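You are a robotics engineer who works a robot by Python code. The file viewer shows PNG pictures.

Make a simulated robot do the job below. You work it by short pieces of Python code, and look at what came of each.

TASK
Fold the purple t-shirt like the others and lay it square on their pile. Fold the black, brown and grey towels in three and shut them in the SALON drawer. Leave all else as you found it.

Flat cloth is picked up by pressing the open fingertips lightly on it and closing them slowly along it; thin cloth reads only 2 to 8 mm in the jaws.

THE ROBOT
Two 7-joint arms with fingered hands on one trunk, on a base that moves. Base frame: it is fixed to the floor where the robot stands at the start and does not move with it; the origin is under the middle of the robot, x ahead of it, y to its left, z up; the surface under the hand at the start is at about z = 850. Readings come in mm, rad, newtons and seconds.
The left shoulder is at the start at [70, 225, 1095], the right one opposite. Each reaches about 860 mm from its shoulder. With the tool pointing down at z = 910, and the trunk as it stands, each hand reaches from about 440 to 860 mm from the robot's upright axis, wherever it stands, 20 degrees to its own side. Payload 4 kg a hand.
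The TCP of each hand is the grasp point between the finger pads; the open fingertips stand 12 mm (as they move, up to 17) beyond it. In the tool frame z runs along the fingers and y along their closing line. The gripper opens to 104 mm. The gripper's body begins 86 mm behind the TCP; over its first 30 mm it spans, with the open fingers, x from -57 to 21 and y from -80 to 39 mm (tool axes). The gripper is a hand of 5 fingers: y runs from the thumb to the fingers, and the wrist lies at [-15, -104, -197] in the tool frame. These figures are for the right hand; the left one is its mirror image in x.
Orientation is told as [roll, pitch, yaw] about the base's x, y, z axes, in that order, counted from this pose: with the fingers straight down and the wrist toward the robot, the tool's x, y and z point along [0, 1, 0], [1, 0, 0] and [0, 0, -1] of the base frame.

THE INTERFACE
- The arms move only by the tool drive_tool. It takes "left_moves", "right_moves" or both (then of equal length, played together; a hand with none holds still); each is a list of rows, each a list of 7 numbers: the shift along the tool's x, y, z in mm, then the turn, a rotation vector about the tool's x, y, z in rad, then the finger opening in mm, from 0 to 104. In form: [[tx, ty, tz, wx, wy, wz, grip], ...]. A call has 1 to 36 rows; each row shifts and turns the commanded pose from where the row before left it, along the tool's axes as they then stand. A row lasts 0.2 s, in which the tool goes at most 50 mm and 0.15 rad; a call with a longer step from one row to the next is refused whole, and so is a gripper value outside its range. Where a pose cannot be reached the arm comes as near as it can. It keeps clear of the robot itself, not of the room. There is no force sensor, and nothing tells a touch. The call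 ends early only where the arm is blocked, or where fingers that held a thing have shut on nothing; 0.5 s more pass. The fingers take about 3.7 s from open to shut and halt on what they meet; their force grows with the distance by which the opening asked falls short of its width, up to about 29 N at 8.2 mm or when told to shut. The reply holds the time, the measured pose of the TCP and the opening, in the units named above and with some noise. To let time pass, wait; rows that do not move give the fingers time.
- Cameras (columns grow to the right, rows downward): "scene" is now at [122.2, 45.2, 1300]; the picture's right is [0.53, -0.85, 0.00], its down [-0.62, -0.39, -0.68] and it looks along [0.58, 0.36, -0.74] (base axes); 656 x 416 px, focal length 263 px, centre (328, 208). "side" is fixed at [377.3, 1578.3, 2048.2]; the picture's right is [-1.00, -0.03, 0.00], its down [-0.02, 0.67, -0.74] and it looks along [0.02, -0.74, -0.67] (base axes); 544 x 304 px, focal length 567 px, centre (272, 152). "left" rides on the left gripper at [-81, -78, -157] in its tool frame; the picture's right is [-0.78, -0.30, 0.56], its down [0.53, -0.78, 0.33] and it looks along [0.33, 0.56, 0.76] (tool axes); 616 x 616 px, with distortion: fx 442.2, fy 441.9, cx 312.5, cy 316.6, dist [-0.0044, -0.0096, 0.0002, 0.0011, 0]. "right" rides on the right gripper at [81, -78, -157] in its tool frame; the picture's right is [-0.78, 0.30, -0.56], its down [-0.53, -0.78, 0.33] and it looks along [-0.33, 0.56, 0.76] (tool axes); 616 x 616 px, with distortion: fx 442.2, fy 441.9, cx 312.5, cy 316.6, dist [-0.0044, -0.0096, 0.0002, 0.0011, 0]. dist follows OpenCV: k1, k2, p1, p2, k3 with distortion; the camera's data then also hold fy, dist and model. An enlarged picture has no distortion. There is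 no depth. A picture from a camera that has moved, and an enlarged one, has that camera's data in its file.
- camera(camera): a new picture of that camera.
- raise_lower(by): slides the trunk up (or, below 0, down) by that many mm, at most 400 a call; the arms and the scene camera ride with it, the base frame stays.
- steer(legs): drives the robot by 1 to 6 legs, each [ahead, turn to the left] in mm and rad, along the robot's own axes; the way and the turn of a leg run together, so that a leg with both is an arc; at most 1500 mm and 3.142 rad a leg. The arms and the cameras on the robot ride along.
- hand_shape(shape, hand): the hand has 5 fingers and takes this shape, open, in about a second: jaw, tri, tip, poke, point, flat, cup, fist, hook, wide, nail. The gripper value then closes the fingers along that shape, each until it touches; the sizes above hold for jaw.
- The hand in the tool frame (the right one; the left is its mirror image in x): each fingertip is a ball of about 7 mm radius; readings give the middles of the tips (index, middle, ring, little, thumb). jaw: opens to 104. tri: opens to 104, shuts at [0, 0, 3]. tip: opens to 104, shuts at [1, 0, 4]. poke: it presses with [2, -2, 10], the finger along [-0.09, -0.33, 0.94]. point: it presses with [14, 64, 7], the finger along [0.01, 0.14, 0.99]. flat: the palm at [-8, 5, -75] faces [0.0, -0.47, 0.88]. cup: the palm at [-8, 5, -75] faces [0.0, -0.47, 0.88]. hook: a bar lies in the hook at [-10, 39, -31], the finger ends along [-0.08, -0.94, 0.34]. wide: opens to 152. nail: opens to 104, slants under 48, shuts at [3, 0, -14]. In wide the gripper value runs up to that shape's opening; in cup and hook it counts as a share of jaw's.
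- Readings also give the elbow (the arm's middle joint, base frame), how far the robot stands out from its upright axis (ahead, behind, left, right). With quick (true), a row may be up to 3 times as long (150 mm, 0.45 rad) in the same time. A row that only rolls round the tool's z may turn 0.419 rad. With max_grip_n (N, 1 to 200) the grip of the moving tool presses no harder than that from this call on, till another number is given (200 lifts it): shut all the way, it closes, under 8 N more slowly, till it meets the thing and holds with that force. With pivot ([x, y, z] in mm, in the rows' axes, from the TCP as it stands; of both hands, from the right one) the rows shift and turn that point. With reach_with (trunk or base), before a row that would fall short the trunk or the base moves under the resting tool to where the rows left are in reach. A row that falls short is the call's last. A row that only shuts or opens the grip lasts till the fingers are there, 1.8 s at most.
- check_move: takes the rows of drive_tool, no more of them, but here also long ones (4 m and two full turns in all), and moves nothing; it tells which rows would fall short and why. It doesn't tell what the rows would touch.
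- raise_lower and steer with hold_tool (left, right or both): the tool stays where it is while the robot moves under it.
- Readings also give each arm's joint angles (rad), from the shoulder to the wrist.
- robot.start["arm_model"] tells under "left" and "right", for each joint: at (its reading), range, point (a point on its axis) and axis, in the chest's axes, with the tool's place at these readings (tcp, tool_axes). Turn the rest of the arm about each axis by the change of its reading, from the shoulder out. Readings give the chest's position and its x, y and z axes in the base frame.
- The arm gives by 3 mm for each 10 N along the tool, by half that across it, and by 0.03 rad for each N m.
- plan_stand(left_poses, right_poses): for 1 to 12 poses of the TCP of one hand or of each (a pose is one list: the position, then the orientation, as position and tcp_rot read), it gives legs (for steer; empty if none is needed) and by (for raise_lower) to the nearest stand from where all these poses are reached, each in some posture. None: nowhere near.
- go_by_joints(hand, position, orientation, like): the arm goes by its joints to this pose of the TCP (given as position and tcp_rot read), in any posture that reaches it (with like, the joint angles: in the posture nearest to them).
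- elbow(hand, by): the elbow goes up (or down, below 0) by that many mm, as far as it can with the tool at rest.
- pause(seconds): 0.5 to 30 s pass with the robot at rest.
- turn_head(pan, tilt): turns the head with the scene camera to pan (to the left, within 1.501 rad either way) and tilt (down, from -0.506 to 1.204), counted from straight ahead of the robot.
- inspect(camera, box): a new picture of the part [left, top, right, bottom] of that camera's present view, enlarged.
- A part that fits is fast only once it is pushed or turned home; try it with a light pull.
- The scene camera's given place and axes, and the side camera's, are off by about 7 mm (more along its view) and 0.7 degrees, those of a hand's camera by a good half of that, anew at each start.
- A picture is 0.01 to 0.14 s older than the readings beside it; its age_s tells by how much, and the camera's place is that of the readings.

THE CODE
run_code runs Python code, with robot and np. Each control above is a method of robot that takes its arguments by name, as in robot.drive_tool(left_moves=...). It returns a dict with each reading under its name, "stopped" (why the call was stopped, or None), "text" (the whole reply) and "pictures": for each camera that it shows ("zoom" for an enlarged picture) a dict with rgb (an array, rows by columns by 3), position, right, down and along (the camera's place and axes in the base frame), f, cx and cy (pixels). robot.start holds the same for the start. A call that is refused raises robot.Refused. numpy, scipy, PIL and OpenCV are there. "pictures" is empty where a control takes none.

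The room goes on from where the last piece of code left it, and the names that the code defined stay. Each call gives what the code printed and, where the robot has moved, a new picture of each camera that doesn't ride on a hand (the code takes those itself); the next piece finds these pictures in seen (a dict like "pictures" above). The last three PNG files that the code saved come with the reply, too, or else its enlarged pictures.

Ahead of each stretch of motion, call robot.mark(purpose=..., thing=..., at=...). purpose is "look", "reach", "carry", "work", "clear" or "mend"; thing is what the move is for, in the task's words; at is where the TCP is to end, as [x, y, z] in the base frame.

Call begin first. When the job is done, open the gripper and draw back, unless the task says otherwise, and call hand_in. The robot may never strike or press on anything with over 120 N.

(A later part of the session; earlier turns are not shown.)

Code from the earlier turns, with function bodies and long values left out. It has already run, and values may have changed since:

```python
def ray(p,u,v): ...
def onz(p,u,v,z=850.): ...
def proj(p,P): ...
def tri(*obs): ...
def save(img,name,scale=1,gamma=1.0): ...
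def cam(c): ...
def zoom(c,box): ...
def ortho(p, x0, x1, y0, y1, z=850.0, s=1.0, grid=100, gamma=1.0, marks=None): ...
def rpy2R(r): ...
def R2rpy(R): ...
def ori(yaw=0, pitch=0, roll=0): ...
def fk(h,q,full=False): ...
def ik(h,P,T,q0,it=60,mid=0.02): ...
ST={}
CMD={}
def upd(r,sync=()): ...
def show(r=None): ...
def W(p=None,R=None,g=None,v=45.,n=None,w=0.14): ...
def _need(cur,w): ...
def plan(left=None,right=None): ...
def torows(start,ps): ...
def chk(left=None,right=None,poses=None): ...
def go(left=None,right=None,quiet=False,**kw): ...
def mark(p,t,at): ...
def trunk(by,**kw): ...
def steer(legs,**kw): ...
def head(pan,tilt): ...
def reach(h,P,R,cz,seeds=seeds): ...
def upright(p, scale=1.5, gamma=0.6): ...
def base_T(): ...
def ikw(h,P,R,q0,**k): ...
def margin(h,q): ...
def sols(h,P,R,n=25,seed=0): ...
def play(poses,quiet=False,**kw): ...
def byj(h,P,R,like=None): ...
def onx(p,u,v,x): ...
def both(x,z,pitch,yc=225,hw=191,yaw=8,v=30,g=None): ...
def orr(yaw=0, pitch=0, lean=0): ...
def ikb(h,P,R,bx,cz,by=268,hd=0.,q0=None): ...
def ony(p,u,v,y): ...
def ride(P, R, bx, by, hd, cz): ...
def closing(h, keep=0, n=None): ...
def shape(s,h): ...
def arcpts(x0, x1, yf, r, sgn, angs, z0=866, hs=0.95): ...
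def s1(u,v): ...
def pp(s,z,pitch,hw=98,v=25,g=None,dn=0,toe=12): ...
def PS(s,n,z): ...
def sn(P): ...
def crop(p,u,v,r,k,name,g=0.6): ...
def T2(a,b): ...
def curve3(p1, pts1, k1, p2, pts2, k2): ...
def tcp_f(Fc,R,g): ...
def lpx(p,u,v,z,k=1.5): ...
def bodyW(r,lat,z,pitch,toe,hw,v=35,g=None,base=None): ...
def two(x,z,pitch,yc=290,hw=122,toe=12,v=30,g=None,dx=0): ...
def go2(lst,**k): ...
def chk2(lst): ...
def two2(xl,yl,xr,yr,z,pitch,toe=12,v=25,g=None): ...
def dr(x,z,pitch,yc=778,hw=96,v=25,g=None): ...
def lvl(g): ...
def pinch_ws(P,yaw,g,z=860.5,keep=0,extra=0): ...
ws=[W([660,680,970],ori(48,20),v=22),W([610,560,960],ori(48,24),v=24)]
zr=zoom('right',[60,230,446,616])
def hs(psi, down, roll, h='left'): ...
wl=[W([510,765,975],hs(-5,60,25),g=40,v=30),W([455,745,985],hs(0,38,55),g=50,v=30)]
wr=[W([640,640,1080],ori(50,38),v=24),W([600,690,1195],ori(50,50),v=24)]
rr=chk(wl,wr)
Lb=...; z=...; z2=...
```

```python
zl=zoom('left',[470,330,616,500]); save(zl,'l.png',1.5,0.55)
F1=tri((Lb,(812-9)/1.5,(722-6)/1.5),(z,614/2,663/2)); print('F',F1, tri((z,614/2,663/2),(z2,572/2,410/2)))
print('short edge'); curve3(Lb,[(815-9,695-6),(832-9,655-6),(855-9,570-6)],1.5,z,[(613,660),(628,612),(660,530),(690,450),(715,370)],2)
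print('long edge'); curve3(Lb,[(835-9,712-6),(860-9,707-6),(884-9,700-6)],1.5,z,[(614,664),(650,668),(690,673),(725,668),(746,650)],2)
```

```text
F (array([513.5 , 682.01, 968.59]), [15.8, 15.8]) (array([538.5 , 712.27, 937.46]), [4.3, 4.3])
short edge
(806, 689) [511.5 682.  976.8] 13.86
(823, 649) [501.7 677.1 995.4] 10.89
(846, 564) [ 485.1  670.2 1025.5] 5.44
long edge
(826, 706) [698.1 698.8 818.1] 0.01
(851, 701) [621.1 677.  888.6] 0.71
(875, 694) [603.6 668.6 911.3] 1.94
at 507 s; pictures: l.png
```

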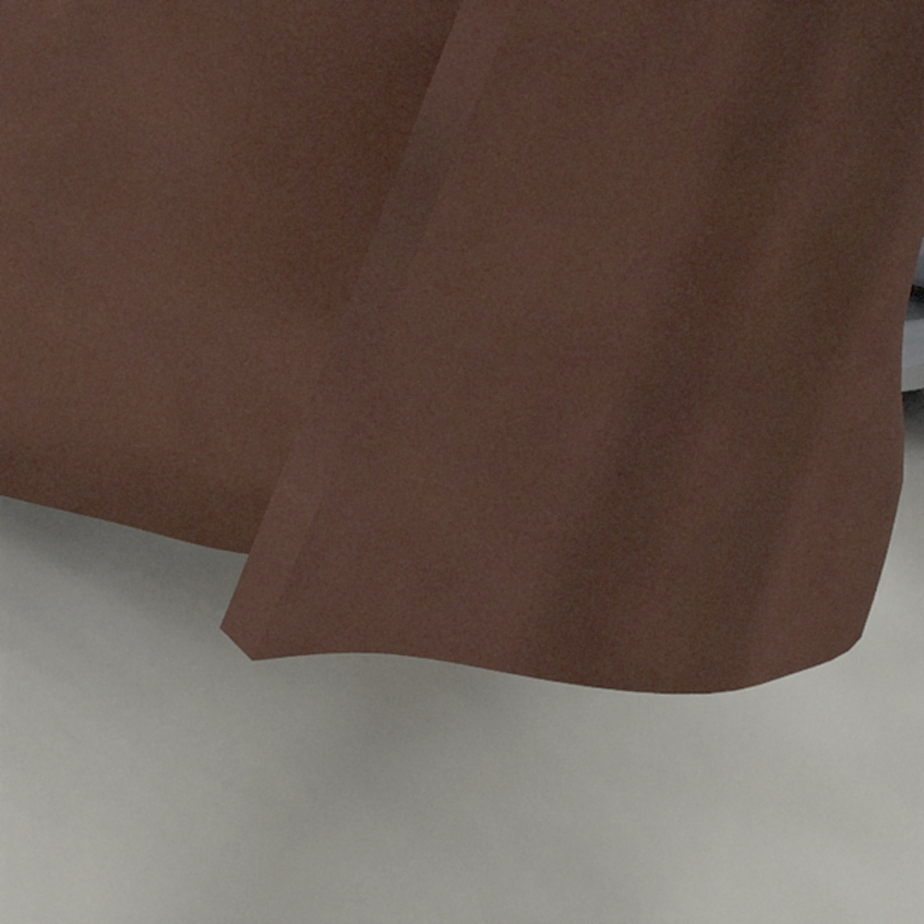

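```python
Lb=cam('left'); zl=zoom('left',[440,280,616,520]); save(zl,'l.png',1.5,0.55)
z=zoom('scene',[320,110,440,230]); save(z,'a.png',2,0.55)
z2=zoom('side',[150,165,290,275]); save(z2,'b.png',2,0.55)
r=robot.camera(camera='right'); print(r['text'][:200])
```

```text
taken
at 507 s; pictures: l.png, a.png, b.png
```

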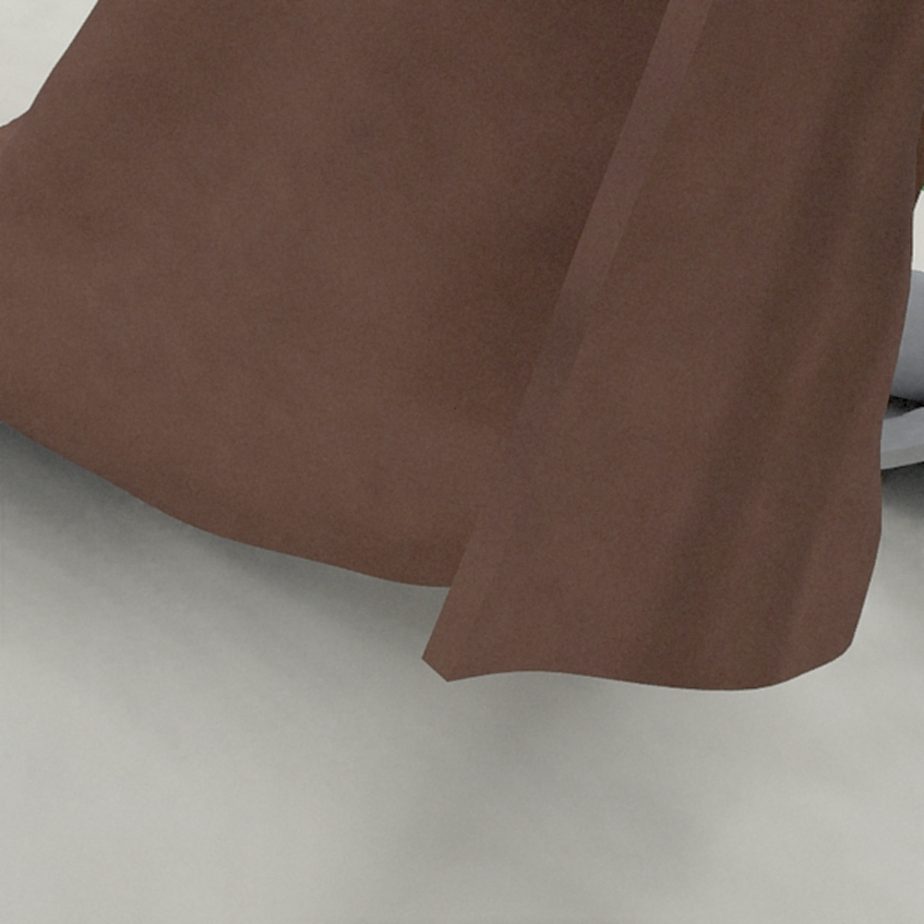

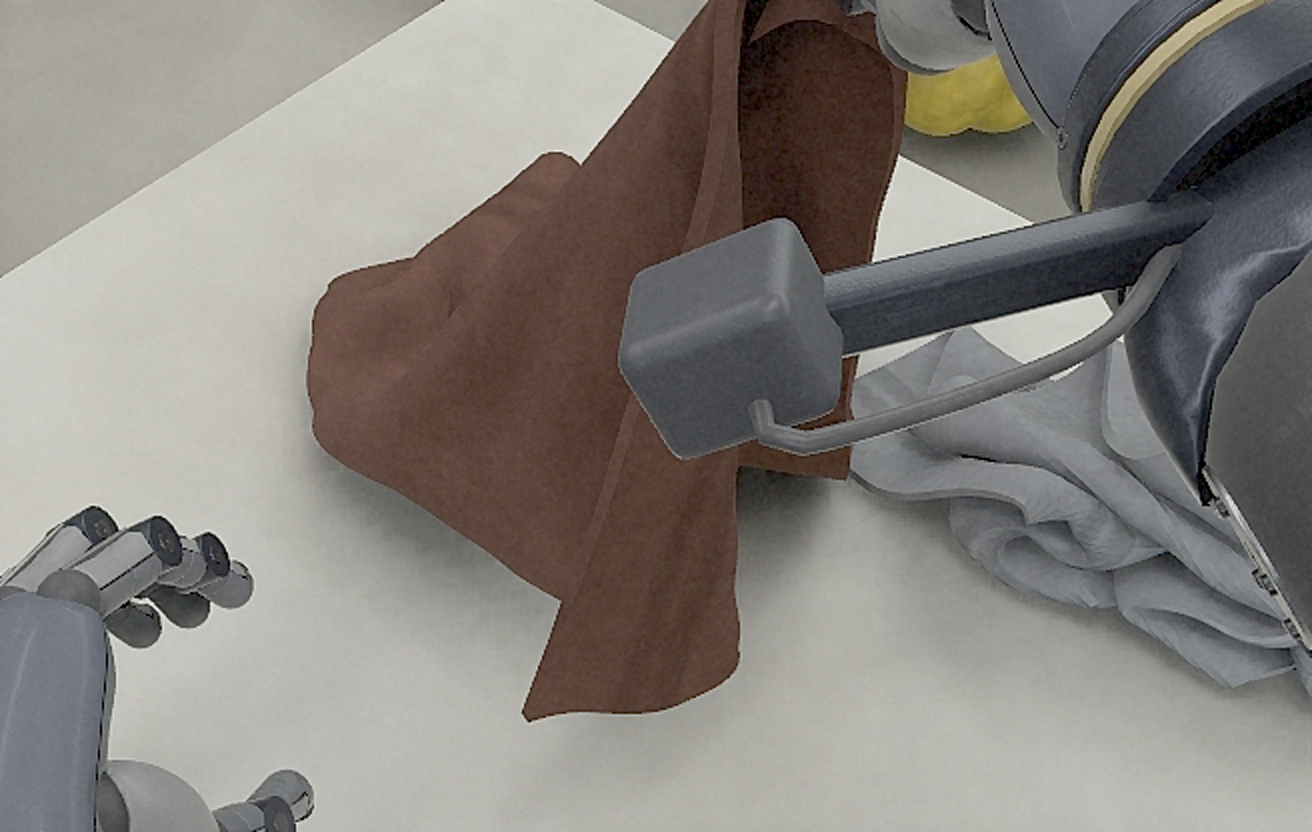

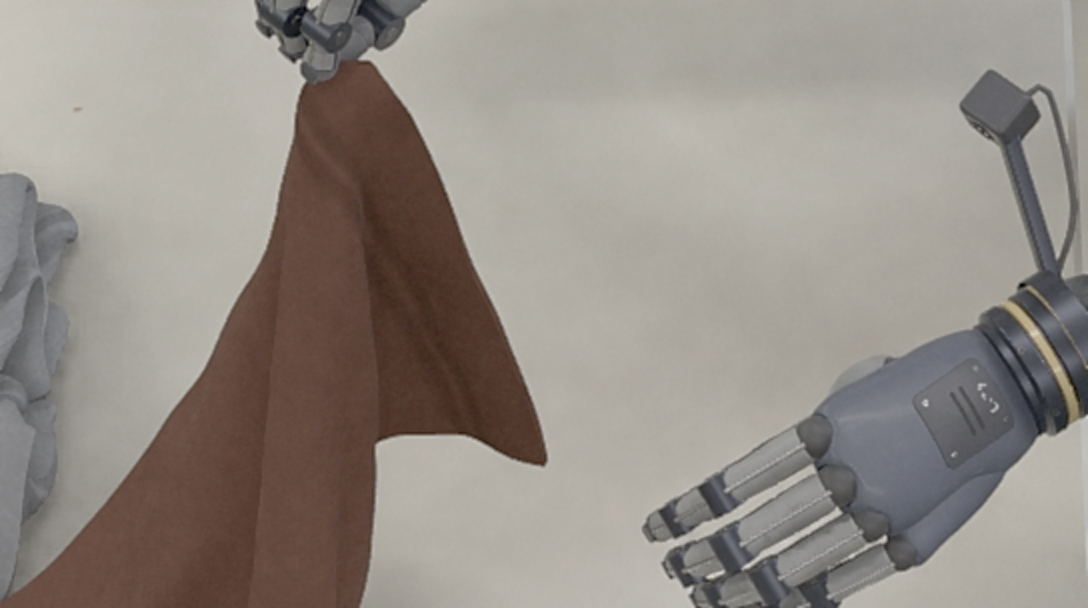

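```python
def tipw(h,i): return np.array(ST[h+'_position'])+rpy2R(ST[h+'_tcp_rot'])@np.array(ST[h+'_fingertips'][i])
bs=np.array([228,585])-proj(z,tipw('left',0)[None])[0][0]*2; bs2=np.array([288,795])-proj(z,tipw('left',4)[None])[0][0]*2; bd=np.array([657,527])-proj(z2,tipw('left',0)[None])[0][0]*2
print(bs,bs2,bd); bs=(bs+bs2)/2; bl=np.array([22,14])
def c3(pl,ps,pd=None):
    a=[(zl,*((np.array(pl)-bl)/1.5)),(z,*((np.array(ps)-bs)/2))]
    if pd is not None: a.append((z2,*((np.array(pd)-bd)/2)))
    return tri(*a)
print('F',c3((436,670),(526,717)),c3((436,670),(526,717),(545,463)))
print('short edge'); SE=curve3(zl,[np.array(q)-bl for q in [(480,560),(535,420),(600,240)]],1.5,z,[np.array(q)-bs for q in [(526,712),(562,600),(600,500),(632,400)]],2)
print('long edge'); LE=curve3(z,[np.array(q)-bs for q in [(570,713),(620,713),(670,710),(735,670)]],2,zl,[np.array(q)-bl for q in [(447,680),(520,671),(600,679),(700,690),(770,686),(850,650)]],1.5)
print('long edge side'); LE2=curve3(z,[np.array(q)-bs for q in [(570,713),(620,713),(670,710),(735,670)]],2,z2,[np.array(q)-bd for q in [(545,464),(510,456),(470,436),(420,434),(378,442)]],2)
```

```text
[-8.25  3.35] [-6.25  6.58] [-2.56 28.19]
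F (array([527.1 , 690.17, 950.56]), [1.4, 1.4]) (array([528.24, 691.13, 948.56]), [1.8, 1.2, 1.1])
short edge
[458 546] [515.2 684.  976.9] 0.06
[513 406] [515.6 682.5 996.4] 0.01
[578 226] [ 519.4  682.3 1017.4] 0.04
long edge
[577.25 708.04] [545.5 686.3 940. ] 0.01
[627.25 708.04] [557.4 674.7 939.3] 0.03
[677.25 705.04] [571.8 664.5 936.3] 0.02
[742.25 665.04] [634.9 672.4 891.8] 0.03
long edge side
[577.25 708.04] [543.  685.  943.7] 0.08
[627.25 708.04] [557.  674.5 939.8] 0.02
[677.25 705.04] [573.8 665.4 933.6] 0.05
[742.25 665.04] [608.8 662.4 924.7] 0.59
at 507 s; pictures: none, as the robot has not moved
```

```python
RF=hs(-28,24,85); TF=np.array([553.5,674,969.])
wl=[W(TF-RF[:,2]*58,RF,g=44,v=25)]
rr=chk(wl+[W(TF,RF)],None)
print(ikw('left',TF,RF,np.array(ST['left_joint angles'])))
if 'every row' in rr['text']:
    mark('reach','brown towel',TF)
    go(wl,None)
    Lc=cam('left'); save(Lc,'l.png',1.5,0.55)
    z=zoom('scene',[300,130,420,250]); save(z,'a.png',2,0.55)
```

```text
check 6 rows: every row is in reach
left fingertips at the last pose, as now bent (base frame): [[574.0, 698.0, 976.0], [569.0, 703.0, 961.0], [560.0, 709.0, 947.0], [547.0, 720.0, 939.0], [539.0, 644.0, 966.0]]
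(array([ 0.09,  0.05, -0.69,  2.03, -0.11, -0.79,  1.45]), np.float64(0.008027518078454492), np.float64(1.8251576495981824e-05))
left [506.9 698.6 993.4] rpy [-65.78  -4.58  60.22] gap 44.2 q [0.103, 0.232, -0.682, 2.211, -0.038, -0.871, 1.531] elbow [17.0, 709.0, 905.0]
right [ 600.5  691.3 1195.2] rpy [ -0.11 -49.9   50.08] gap 7.2 q [0.682, 0.454, -0.522, 2.47, -0.028, -1.484, 0.66] elbow [578.0, 347.0, 1003.0]
t 508.6 base [129.4, 416.5, 0.767] chest [131.6, 419.0, 1225.8]
at 509 s; pictures: scene, side, l.png, a.png
```

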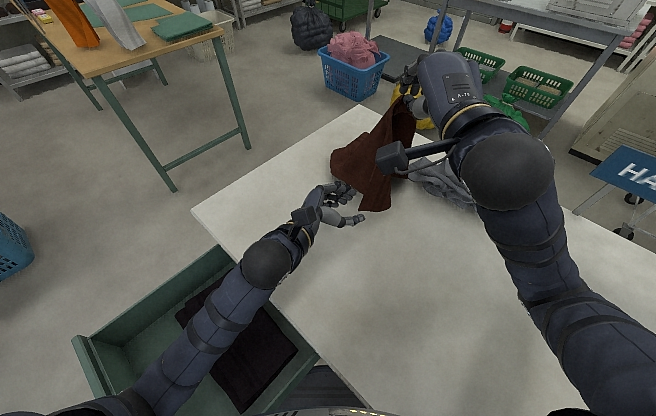

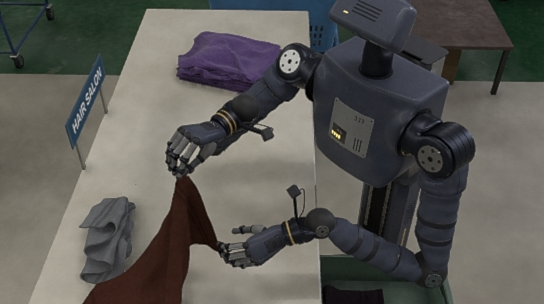

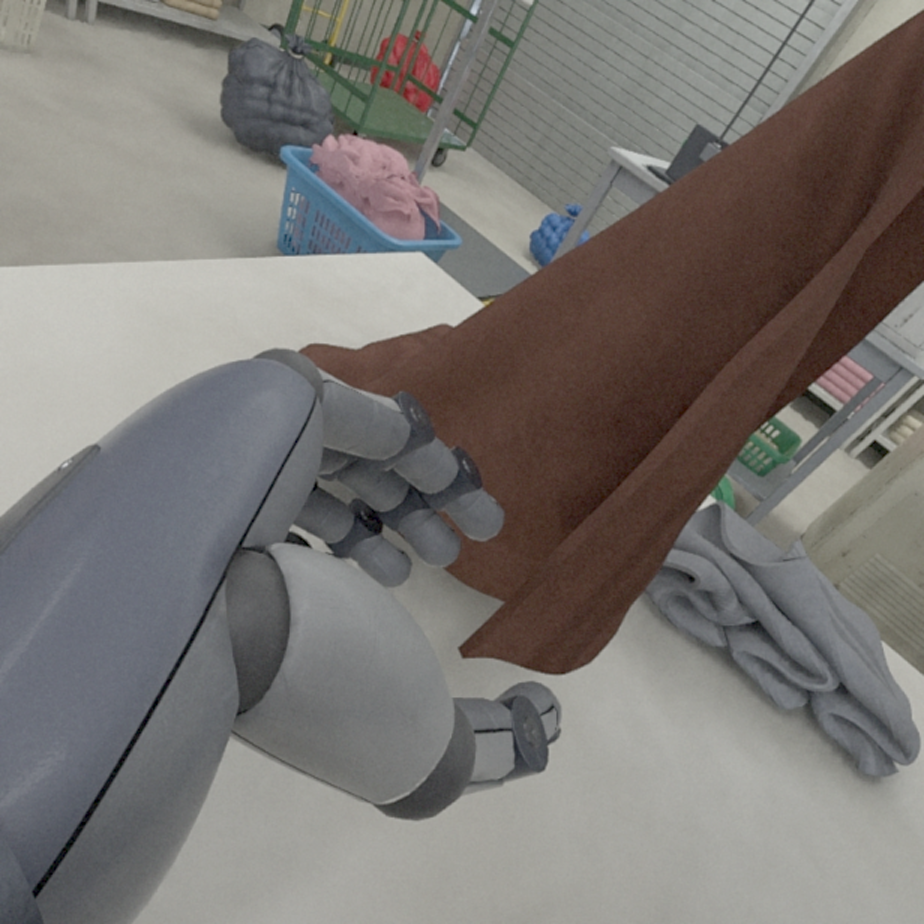

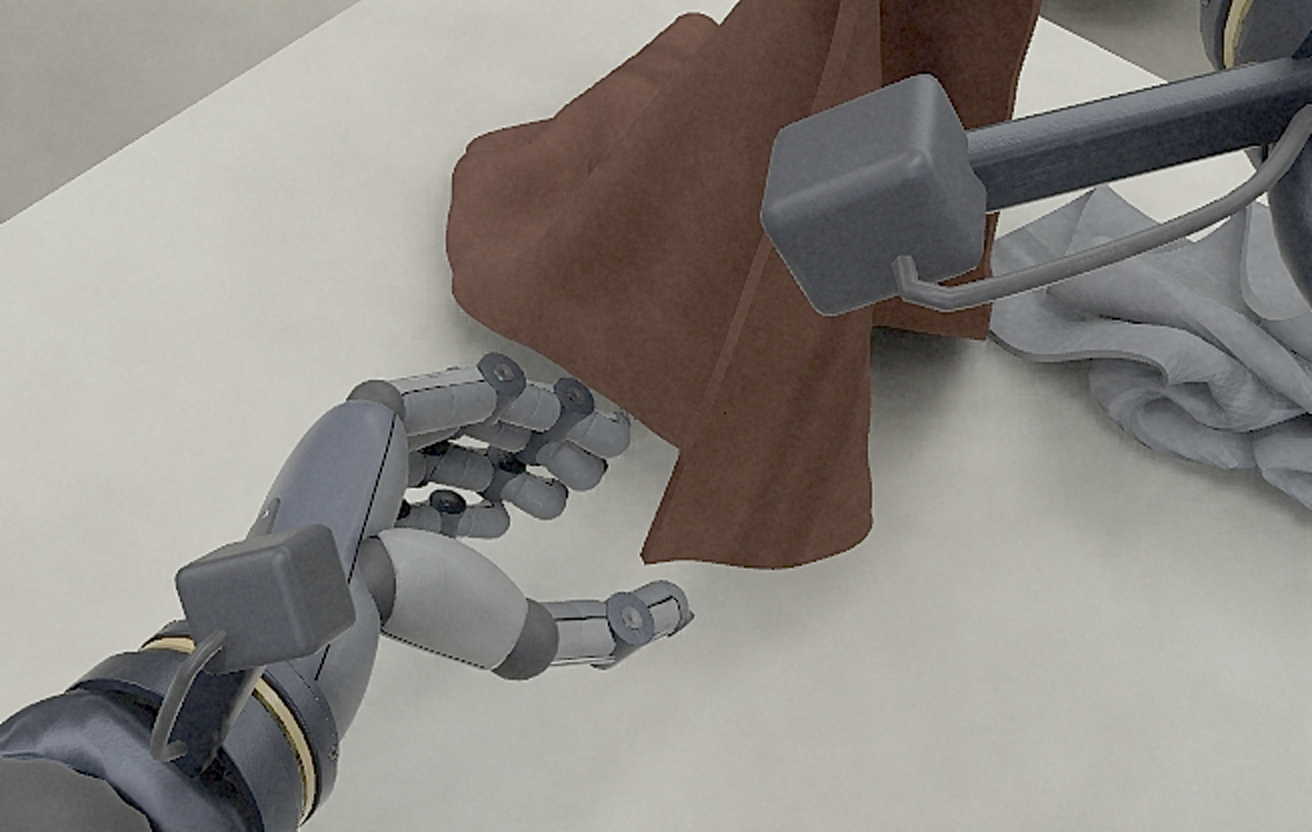

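```python
F1,e=tri((Lc,(463-10)/1.5,(654-7)/1.5),(zl,*((np.array([436,670])-bl)/1.5))); print(F1,e,RF.T@(F1-TF))
TF2=TF+RF[:,2]*2
go([W(TF2,RF,g=36,v=16)],None,quiet=True)
zl2=zoom('left',[200,250,530,580]); save(zl2,'a.png',1.3,0.55)
go([W(TF2,RF,g=0,n=7),W(n=3)],None,max_grip_n=10)
print(ST['left_fingertips'])
zl2=zoom('left',[200,250,530,580]); save(zl2,'l.png',1.3,0.55)
```

```text
[548.75 697.56 930.19] [2.5, 2.5] [43.12 14.87  1.86]
left [555.  672.8 968.2] rpy [-65.78  -4.58  60.1 ] gap 7.3 q [0.176, 0.143, -0.794, 2.026, -0.178, -0.81, 1.641] elbow [55.0, 703.0, 905.0]
right [ 600.6  690.7 1195.3] rpy [ -0.11 -49.9   50.08] gap 7.2 q [0.682, 0.456, -0.522, 2.47, -0.028, -1.484, 0.66] elbow [578.0, 347.0, 1003.0]
t 514.9 base [129.3, 416.5, 0.767] chest [131.5, 418.6, 1225.8]
[[-5.9, 10.3, 2.9], [11.1, 11.0, 3.0], [28.5, 6.7, 0.5], [41.9, 8.7, -11.5], [-1.0, -4.4, 2.3]]
at 515 s; pictures: scene, side, a.png, l.png
```

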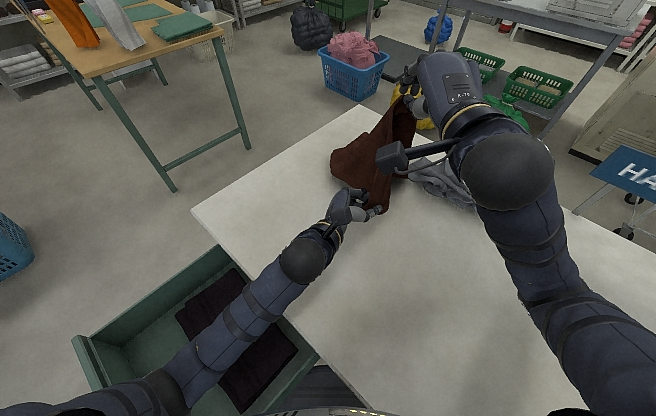

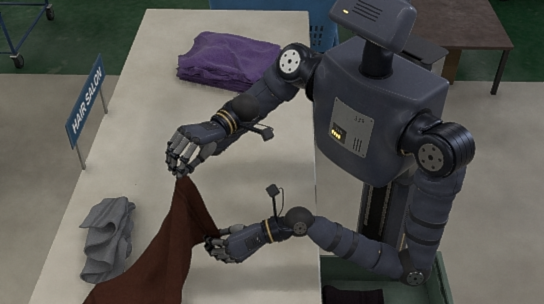

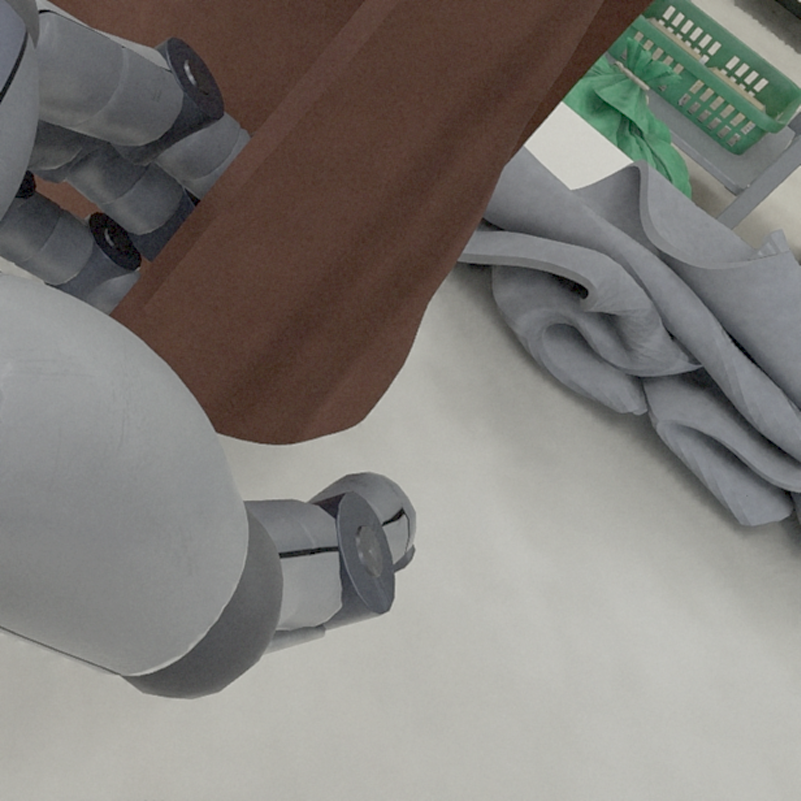

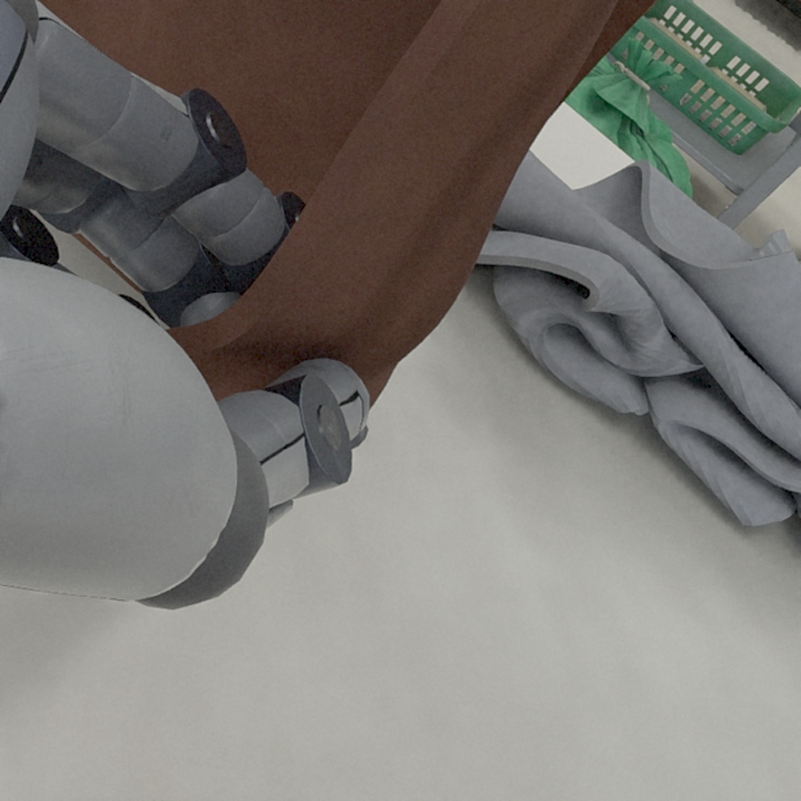

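```python
import inspect as _i
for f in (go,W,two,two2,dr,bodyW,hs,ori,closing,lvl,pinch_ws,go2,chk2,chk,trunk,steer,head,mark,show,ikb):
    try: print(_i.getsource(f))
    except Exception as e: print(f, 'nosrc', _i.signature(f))
print(CMD); print({k:(v if k!='pictures' else '') for k,v in ST.items() if k!='text'} if isinstance(ST,dict) else ST)
save(cam('scene'),'a.png',1.5,0.6); save(cam('left'),'b.png',1.0,0.6); save(cam('side'),'c.png',1.5,0.6)
```

```text
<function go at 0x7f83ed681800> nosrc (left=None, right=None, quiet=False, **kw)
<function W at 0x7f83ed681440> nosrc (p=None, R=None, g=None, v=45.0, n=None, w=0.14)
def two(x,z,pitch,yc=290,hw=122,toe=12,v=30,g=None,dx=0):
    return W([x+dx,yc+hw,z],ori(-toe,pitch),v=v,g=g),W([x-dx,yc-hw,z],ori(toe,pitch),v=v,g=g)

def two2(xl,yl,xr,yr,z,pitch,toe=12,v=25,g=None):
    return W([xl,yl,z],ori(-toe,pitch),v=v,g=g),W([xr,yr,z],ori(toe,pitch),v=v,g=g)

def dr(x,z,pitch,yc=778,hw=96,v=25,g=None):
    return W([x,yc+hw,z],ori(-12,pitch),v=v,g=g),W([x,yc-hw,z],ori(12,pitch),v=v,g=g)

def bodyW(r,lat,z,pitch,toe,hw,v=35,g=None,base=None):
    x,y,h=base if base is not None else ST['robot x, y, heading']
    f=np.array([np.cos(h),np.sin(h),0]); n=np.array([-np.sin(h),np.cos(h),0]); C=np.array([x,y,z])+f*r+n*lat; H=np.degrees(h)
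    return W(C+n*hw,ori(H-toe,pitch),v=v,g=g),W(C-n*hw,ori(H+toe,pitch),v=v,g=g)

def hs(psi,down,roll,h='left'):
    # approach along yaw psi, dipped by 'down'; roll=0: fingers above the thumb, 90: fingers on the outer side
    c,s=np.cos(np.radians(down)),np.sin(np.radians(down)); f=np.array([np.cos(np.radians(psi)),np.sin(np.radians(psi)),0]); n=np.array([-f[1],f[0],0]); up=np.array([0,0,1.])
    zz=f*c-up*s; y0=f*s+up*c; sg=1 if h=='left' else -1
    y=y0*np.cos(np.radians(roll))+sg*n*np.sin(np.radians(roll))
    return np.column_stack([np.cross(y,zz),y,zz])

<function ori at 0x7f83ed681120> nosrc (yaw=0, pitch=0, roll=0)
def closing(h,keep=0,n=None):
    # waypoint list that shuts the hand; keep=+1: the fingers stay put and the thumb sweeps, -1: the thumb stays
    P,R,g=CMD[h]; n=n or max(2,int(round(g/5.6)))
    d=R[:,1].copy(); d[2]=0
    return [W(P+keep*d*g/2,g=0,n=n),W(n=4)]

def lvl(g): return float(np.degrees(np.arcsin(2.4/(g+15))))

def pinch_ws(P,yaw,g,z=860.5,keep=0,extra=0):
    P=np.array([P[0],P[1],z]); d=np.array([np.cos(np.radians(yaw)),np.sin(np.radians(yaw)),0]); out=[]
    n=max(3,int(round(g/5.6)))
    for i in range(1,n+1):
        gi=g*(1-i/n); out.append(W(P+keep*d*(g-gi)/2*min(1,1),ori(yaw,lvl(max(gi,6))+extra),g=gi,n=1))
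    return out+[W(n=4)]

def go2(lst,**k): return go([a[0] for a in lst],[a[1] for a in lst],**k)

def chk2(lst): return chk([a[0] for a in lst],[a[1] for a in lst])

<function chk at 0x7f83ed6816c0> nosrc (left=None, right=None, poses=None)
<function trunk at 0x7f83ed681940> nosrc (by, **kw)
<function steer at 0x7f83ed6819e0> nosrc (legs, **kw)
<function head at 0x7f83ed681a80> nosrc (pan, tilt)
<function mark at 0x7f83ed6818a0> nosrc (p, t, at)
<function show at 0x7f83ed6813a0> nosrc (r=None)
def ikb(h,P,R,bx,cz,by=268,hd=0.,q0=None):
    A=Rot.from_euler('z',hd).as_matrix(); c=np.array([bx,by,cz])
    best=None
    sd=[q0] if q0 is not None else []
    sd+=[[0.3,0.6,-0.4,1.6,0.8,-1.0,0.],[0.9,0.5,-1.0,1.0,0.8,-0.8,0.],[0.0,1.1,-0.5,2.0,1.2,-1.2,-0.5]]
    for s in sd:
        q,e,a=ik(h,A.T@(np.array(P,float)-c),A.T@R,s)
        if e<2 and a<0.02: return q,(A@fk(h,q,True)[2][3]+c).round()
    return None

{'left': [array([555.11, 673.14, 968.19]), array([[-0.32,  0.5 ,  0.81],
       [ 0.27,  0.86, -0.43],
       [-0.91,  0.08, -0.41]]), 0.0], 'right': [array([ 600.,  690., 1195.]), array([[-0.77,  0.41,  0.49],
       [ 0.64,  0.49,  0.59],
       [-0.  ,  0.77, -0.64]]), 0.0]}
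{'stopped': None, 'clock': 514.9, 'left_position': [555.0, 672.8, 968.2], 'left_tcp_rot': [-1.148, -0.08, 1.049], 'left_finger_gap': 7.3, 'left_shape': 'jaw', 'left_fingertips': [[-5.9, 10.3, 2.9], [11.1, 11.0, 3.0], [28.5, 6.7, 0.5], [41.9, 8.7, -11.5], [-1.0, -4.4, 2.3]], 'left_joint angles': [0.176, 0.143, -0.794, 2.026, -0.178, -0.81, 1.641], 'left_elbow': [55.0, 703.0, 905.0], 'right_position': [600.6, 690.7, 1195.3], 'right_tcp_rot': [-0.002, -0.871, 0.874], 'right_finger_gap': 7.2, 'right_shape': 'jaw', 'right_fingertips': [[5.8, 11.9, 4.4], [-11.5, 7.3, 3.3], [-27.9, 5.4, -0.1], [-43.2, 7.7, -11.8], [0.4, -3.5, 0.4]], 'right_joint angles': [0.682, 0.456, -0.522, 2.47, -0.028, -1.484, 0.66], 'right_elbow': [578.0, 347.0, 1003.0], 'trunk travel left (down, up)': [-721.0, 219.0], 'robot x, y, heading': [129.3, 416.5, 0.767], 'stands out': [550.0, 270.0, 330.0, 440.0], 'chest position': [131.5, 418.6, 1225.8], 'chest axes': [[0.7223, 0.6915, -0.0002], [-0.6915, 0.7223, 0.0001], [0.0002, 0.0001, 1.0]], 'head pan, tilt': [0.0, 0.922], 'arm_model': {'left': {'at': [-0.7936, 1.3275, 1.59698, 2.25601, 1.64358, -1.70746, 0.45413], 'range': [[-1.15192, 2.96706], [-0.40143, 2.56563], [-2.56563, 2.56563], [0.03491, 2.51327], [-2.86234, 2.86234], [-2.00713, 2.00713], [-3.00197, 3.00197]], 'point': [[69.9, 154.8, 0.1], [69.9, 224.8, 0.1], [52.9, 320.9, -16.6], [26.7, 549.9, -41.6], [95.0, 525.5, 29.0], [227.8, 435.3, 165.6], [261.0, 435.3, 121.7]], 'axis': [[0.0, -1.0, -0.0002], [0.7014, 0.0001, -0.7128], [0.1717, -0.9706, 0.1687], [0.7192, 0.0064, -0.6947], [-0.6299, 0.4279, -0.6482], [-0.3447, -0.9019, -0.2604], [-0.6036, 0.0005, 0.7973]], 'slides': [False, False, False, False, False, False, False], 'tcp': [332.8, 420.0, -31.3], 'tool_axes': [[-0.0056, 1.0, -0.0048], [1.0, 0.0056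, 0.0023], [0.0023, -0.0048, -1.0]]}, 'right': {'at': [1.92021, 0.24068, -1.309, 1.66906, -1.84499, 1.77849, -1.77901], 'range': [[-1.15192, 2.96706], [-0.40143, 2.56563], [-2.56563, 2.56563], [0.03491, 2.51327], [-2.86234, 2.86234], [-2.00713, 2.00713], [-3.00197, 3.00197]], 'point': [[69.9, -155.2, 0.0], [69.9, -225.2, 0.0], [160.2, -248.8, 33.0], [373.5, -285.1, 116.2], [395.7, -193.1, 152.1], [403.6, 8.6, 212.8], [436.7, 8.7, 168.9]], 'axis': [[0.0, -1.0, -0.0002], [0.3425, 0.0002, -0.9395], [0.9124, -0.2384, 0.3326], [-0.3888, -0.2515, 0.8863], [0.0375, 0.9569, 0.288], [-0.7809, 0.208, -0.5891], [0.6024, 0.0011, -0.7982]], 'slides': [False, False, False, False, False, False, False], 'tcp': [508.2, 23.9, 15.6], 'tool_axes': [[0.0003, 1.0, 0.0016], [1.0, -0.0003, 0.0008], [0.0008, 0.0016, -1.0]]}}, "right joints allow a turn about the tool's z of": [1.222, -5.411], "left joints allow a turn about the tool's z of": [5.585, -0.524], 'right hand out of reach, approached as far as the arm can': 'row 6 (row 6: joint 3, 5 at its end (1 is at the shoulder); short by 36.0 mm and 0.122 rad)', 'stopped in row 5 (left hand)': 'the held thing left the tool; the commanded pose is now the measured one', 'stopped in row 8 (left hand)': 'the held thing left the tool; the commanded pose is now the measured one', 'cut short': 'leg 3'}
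at 515 s; pictures: a.png, b.png, c.png
```

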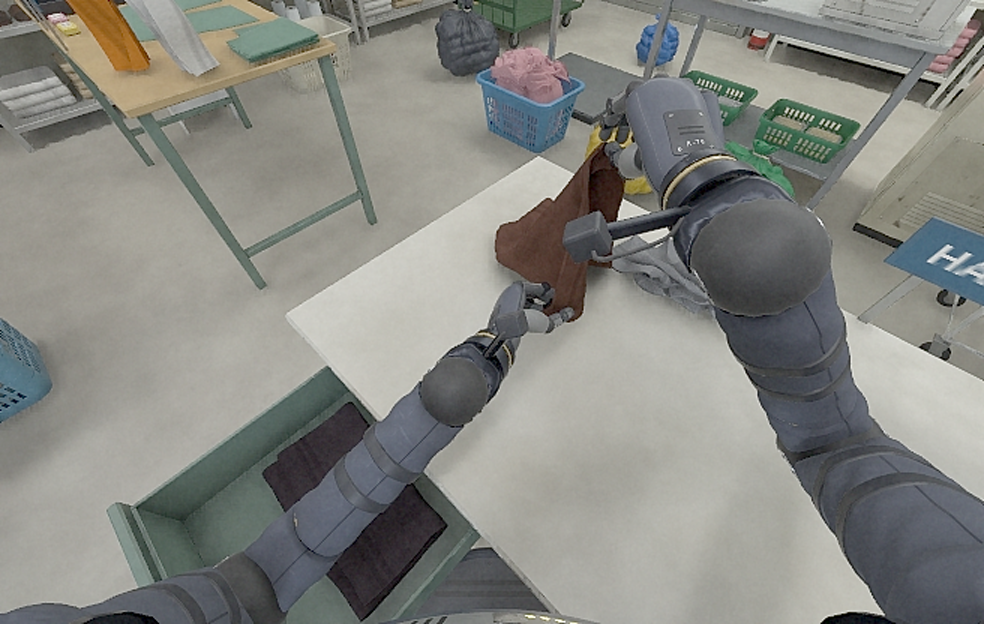

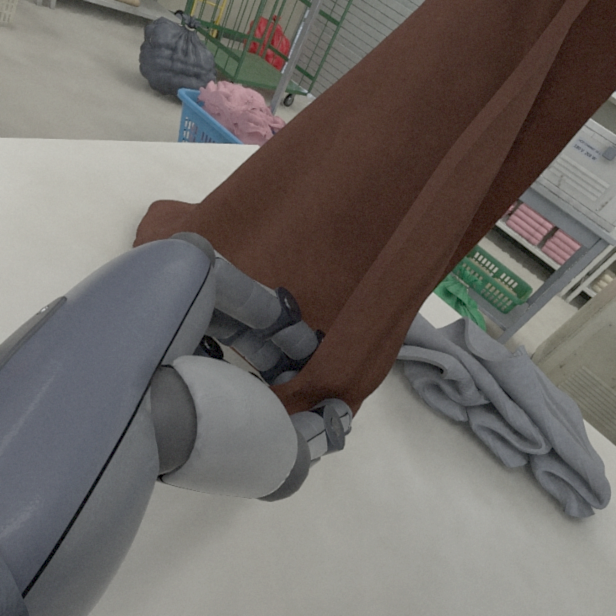

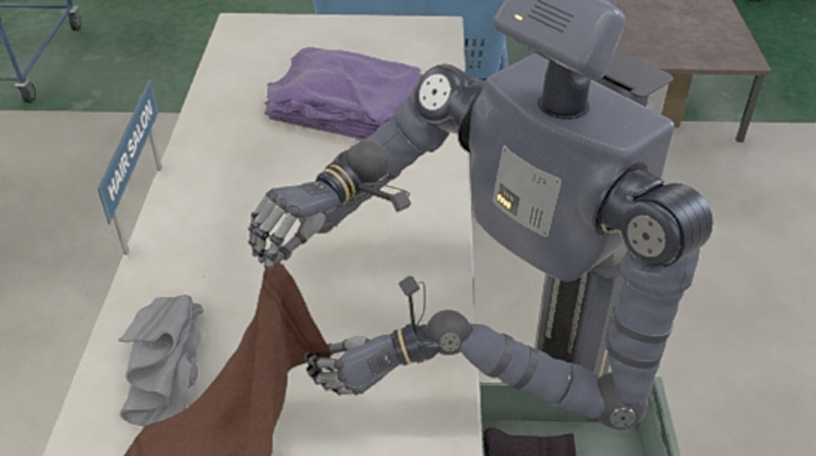

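```python
PL0=CMD['left'][0].copy(); PR0=CMD['right'][0].copy()
wl,wr=bodyW(600,0,1375,66,14,117)
print(wl,wr)
x,y,h=ST['robot x, y, heading']; H=np.degrees(h)
f=np.array([np.cos(h),np.sin(h),0]); n=np.array([-np.sin(h),np.cos(h),0]); C=np.array([x,y,1375])+f*600
PL1=C+n*117; PR1=C-n*117
a=PL0-PR0; b=PL1-PR1
print(np.linalg.norm(a),np.linalg.norm(b))
def slerpv(a,b,t):
    la,lb=np.linalg.norm(a),np.linalg.norm(b); ua,ub=a/la,b/lb; om=np.arccos(np.clip(ua@ub,-1,1))
    return (np.sin((1-t)*om)*ua+np.sin(t*om)*ub)/np.sin(om)*(la+(lb-la)*t)
lst=[]
for t in np.linspace(0,1,7)[1:]:
    pr=PR0+(PR1-PR0)*t
    d=slerpv(a,b,t)*(1-0.06*np.sin(np.pi*t))
    pl=pr+d
    lst.append((W(pl,hs(-28+(H-14+28)*t,24,85*(1-t)),v=30),W(pr,ori(50+(H+14-50)*t,50+16*t),v=30)))
    print(t,pl.round(),pr.round())
rr=chk2(lst); print(rr['text'])
```

```text
{'p': array([ 480.1 ,  917.13, 1375.  ]), 'R': array([[-0.5 ,  0.35,  0.79],
       [ 0.87,  0.2 ,  0.46],
       [ 0.  ,  0.91, -0.41]]), 'g': None, 'v': 35, 'n': None, 'w': 0.14} {'p': array([ 642.49,  748.65, 1375.  ]), 'R': array([[-0.85,  0.22,  0.48],
       [ 0.53,  0.34,  0.77],
       [-0.  ,  0.91, -0.41]]), 'g': None, 'v': 35, 'n': None, 'w': 0.14}
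231.82613852354163 234.00000000000006
0.16666666666666666 [ 527.  724. 1016.] [ 607.  700. 1225.]
0.3333333333333333 [ 505.  772. 1074.] [ 614.  710. 1255.]
0.5 [ 489.  816. 1139.] [ 621.  719. 1285.]
0.6666666666666666 [ 479.  855. 1212.] [ 628.  729. 1315.]
0.8333333333333333 [ 475.  890. 1290.] [ 635.  739. 1345.]
1.0 [ 480.  917. 1375.] [ 642.  749. 1375.]
check 18 rows: every row is in reach
left fingertips at the last pose, as now bent (base frame): [[489.0, 915.0, 1384.0], [481.0, 930.0, 1385.0], [468.0, 942.0, 1382.0], [453.0, 949.0, 1389.0], [479.0, 915.0, 1371.0]]
right fingertips at the last pose, as now bent (base frame): [[642.0, 760.0, 1384.0], [655.0, 748.0, 1381.0], [668.0, 737.0, 1381.0], [675.0, 720.0, 1387.0], [642.0, 749.0, 1372.0]]
every row is in reach
left fingertips at the last pose, as now bent (base frame): [[489.0, 915.0, 1384.0], [481.0, 930.0, 1385.0], [468.0, 942.0, 1382.0], [453.0, 949.0, 1389.0], [479.0, 915.0, 1371.0]]
right fingertips at the last pose, as now bent (base frame): [[642.0, 760.0, 1384.0], [655.0, 748.0, 1381.0], [668.0, 737.0, 1381.0], [675.0, 720.0, 1387.0], [642.0, 749.0, 1372.0]]
at 515 s; pictures: scene, side
```

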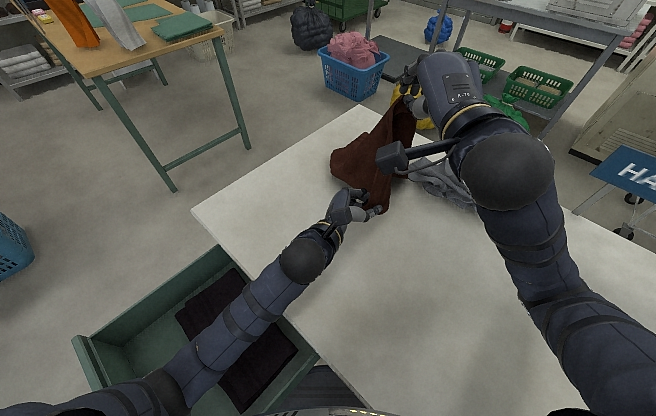

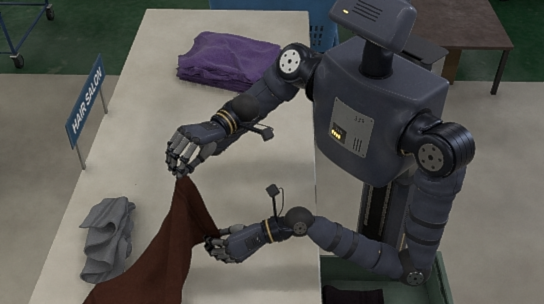

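```python
mark('carry','brown towel',PL1.round().tolist())
r=go2(lst)
print(ST['left_fingertips'],ST['right_fingertips'])
save(cam('scene'),'a.png',1.5,0.6); save(cam('left'),'b.png',1.0,0.6); save(cam('right'),'c.png',1.0,0.6)
```

```text
left [ 480.   916.7 1375.3] rpy [  0.   -66.    30.42] gap 6.8 q [1.225, 0.621, -0.654, 2.14, 0.218, -1.152, 0.855] elbow [92.0, 944.0, 1148.0]
right [ 642.5  749.3 1375.8] rpy [  0.   -65.89  58.33] gap 7.2 q [1.073, 0.387, -0.414, 2.129, 0.213, -1.196, 0.55] elbow [621.0, 413.0, 1096.0]
t 519.0 base [129.3, 416.5, 0.767] chest [131.4, 418.6, 1226.6]
[[-5.4, 11.5, 3.6], [11.1, 11.0, 3.0], [28.6, 6.5, -0.6], [41.1, 8.0, -11.7], [-2.4, -3.8, 1.5]] [[5.8, 11.9, 4.4], [-11.5, 7.3, 3.3], [-27.9, 5.4, -0.1], [-43.2, 7.7, -11.8], [-0.7, -3.3, 0.2]]
at 520 s; pictures: scene, side, a.png, b.png, c.png
```

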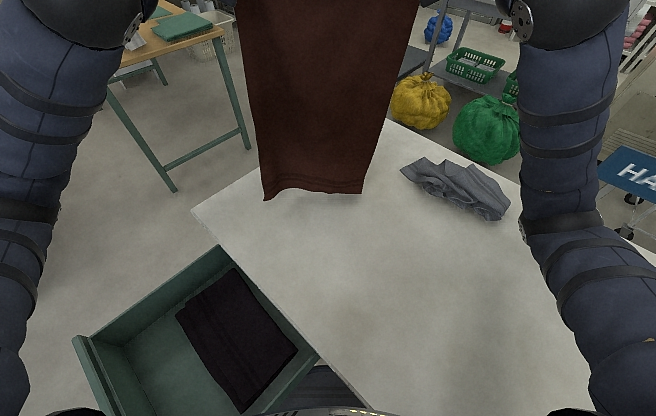

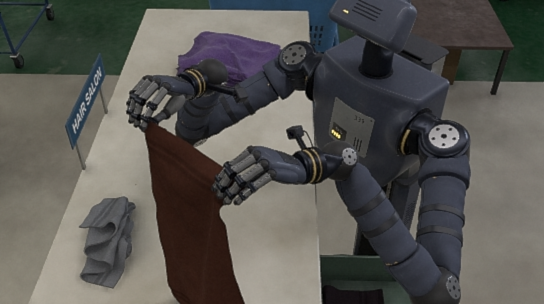

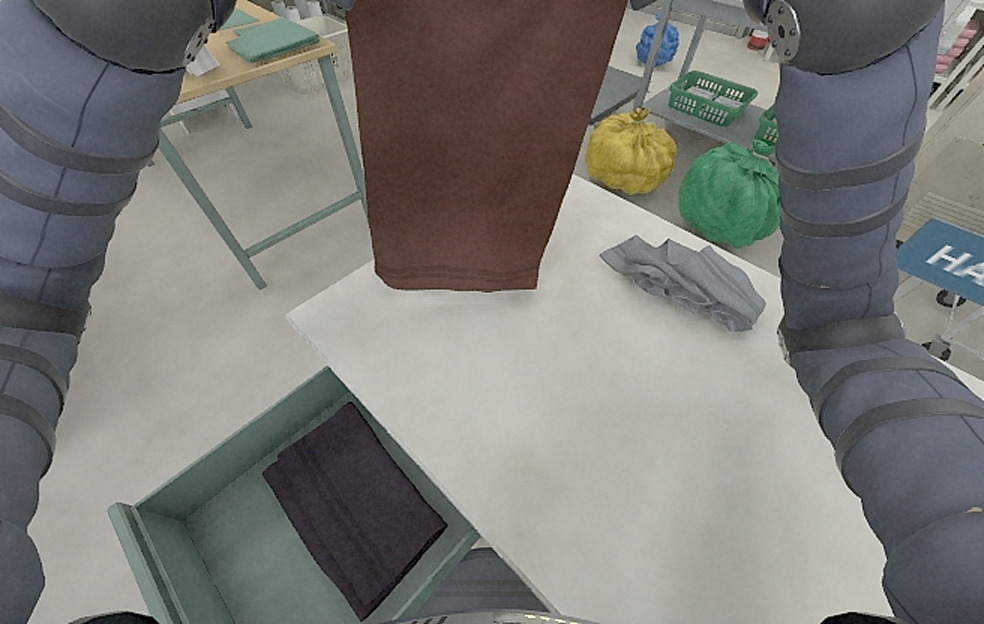

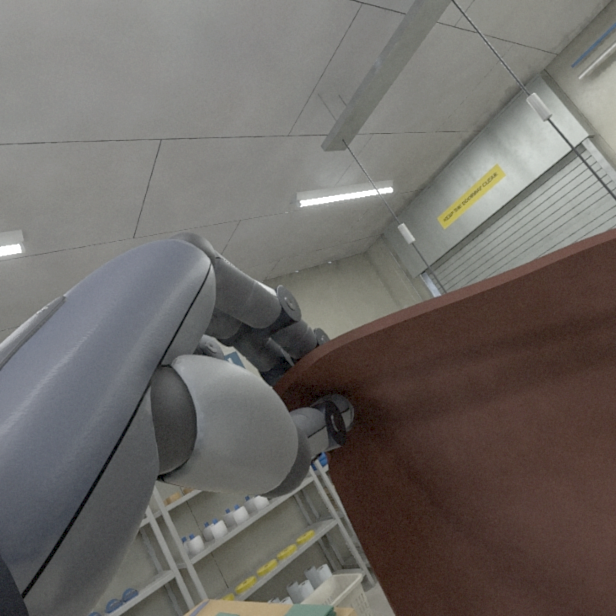

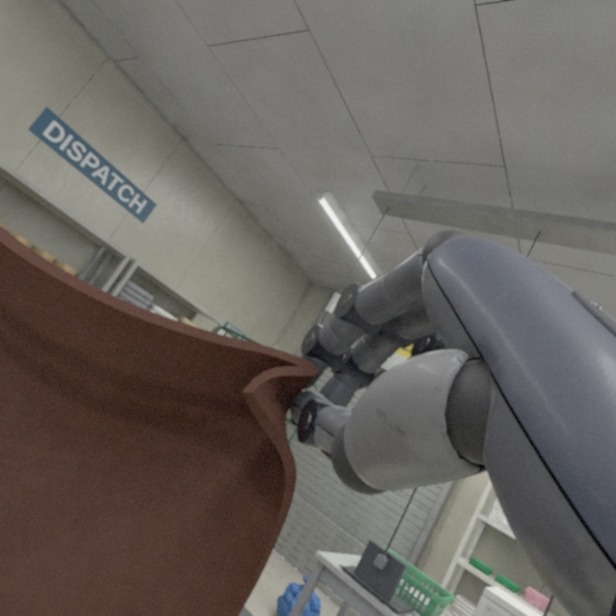

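```python
p=cam('scene'); save(p,'a.png',2,0.6)
for bx,by in ((39,330),(50,310)):
  for cz in (1225,1260):
    out=[]
    for (x_,z_,pt) in ((855,1375,66),(455,1003,58),(620,882,10)):
        wl,wr=two(x_,z_,pt,yc=280,hw=117)
        a_=ikb('left',wl['p'],wl['R'],bx,cz,by,0.); b_=ikb('right',wr['p'],wr['R'],bx,cz,by,0.)
        out.append((None if a_ is None else a_[0].round(2).tolist(),None if b_ is None else b_[0].round(2).tolist()))
    print(bx,by,cz); [print('   ',o) for o in out]
```

```text
39 330 1225
    ([1.3, 0.04, -0.4, 1.16, 0.06, -0.61, 0.37], [1.27, 0.23, -0.34, 1.22, 0.36, -0.59, 0.16])
    ([-0.34, 0.35, -0.64, 2.42, 2.08, 0.59, -2.14], None)
    ([0.46, 0.25, -0.62, 1.79, 0.12, -1.28, 0.49], [0.4, 0.47, -0.48, 1.86, 0.33, -1.19, 0.39])
39 330 1260
    ([1.21, 0.03, -0.37, 1.21, 0.02, -0.57, 0.35], [1.18, 0.22, -0.31, 1.26, 0.34, -0.56, 0.14])
    ([-0.67, -0.32, -0.23, 2.33, 1.11, -0.27, -1.47], [-0.62, 0.1, -0.04, 2.38, 0.89, -0.14, -0.81])
    ([0.41, 0.23, -0.61, 1.73, 0.08, -1.18, 0.48], [0.34, 0.45, -0.48, 1.8, 0.29, -1.1, 0.37])
50 310 1225
    ([1.27, 0.09, -0.39, 1.25, 0.11, -0.64, 0.34], [1.25, 0.2, -0.35, 1.28, 0.28, -0.63, 0.23])
    ([-0.39, 0.42, -0.6, 2.46, 2.05, 0.58, -2.06], None)
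    ([0.42, 0.3, -0.59, 1.86, 0.14, -1.28, 0.48], [0.38, 0.44, -0.51, 1.89, 0.27, -1.23, 0.43])
50 310 1260
    ([1.18, 0.08, -0.36, 1.29, 0.07, -0.61, 0.33], [1.16, 0.19, -0.32, 1.32, 0.26, -0.6, 0.21])
    ([-0.5, 0.31, -0.5, 2.36, 1.87, 0.39, -1.92], [-0.59, 0.43, -0.3, 2.4, 1.87, 0.31, -1.74])
    ([0.36, 0.28, -0.58, 1.79, 0.1, -1.18, 0.46], [0.33, 0.41, -0.5, 1.83, 0.23, -1.13, 0.4])
at 523 s; pictures: a.png
```

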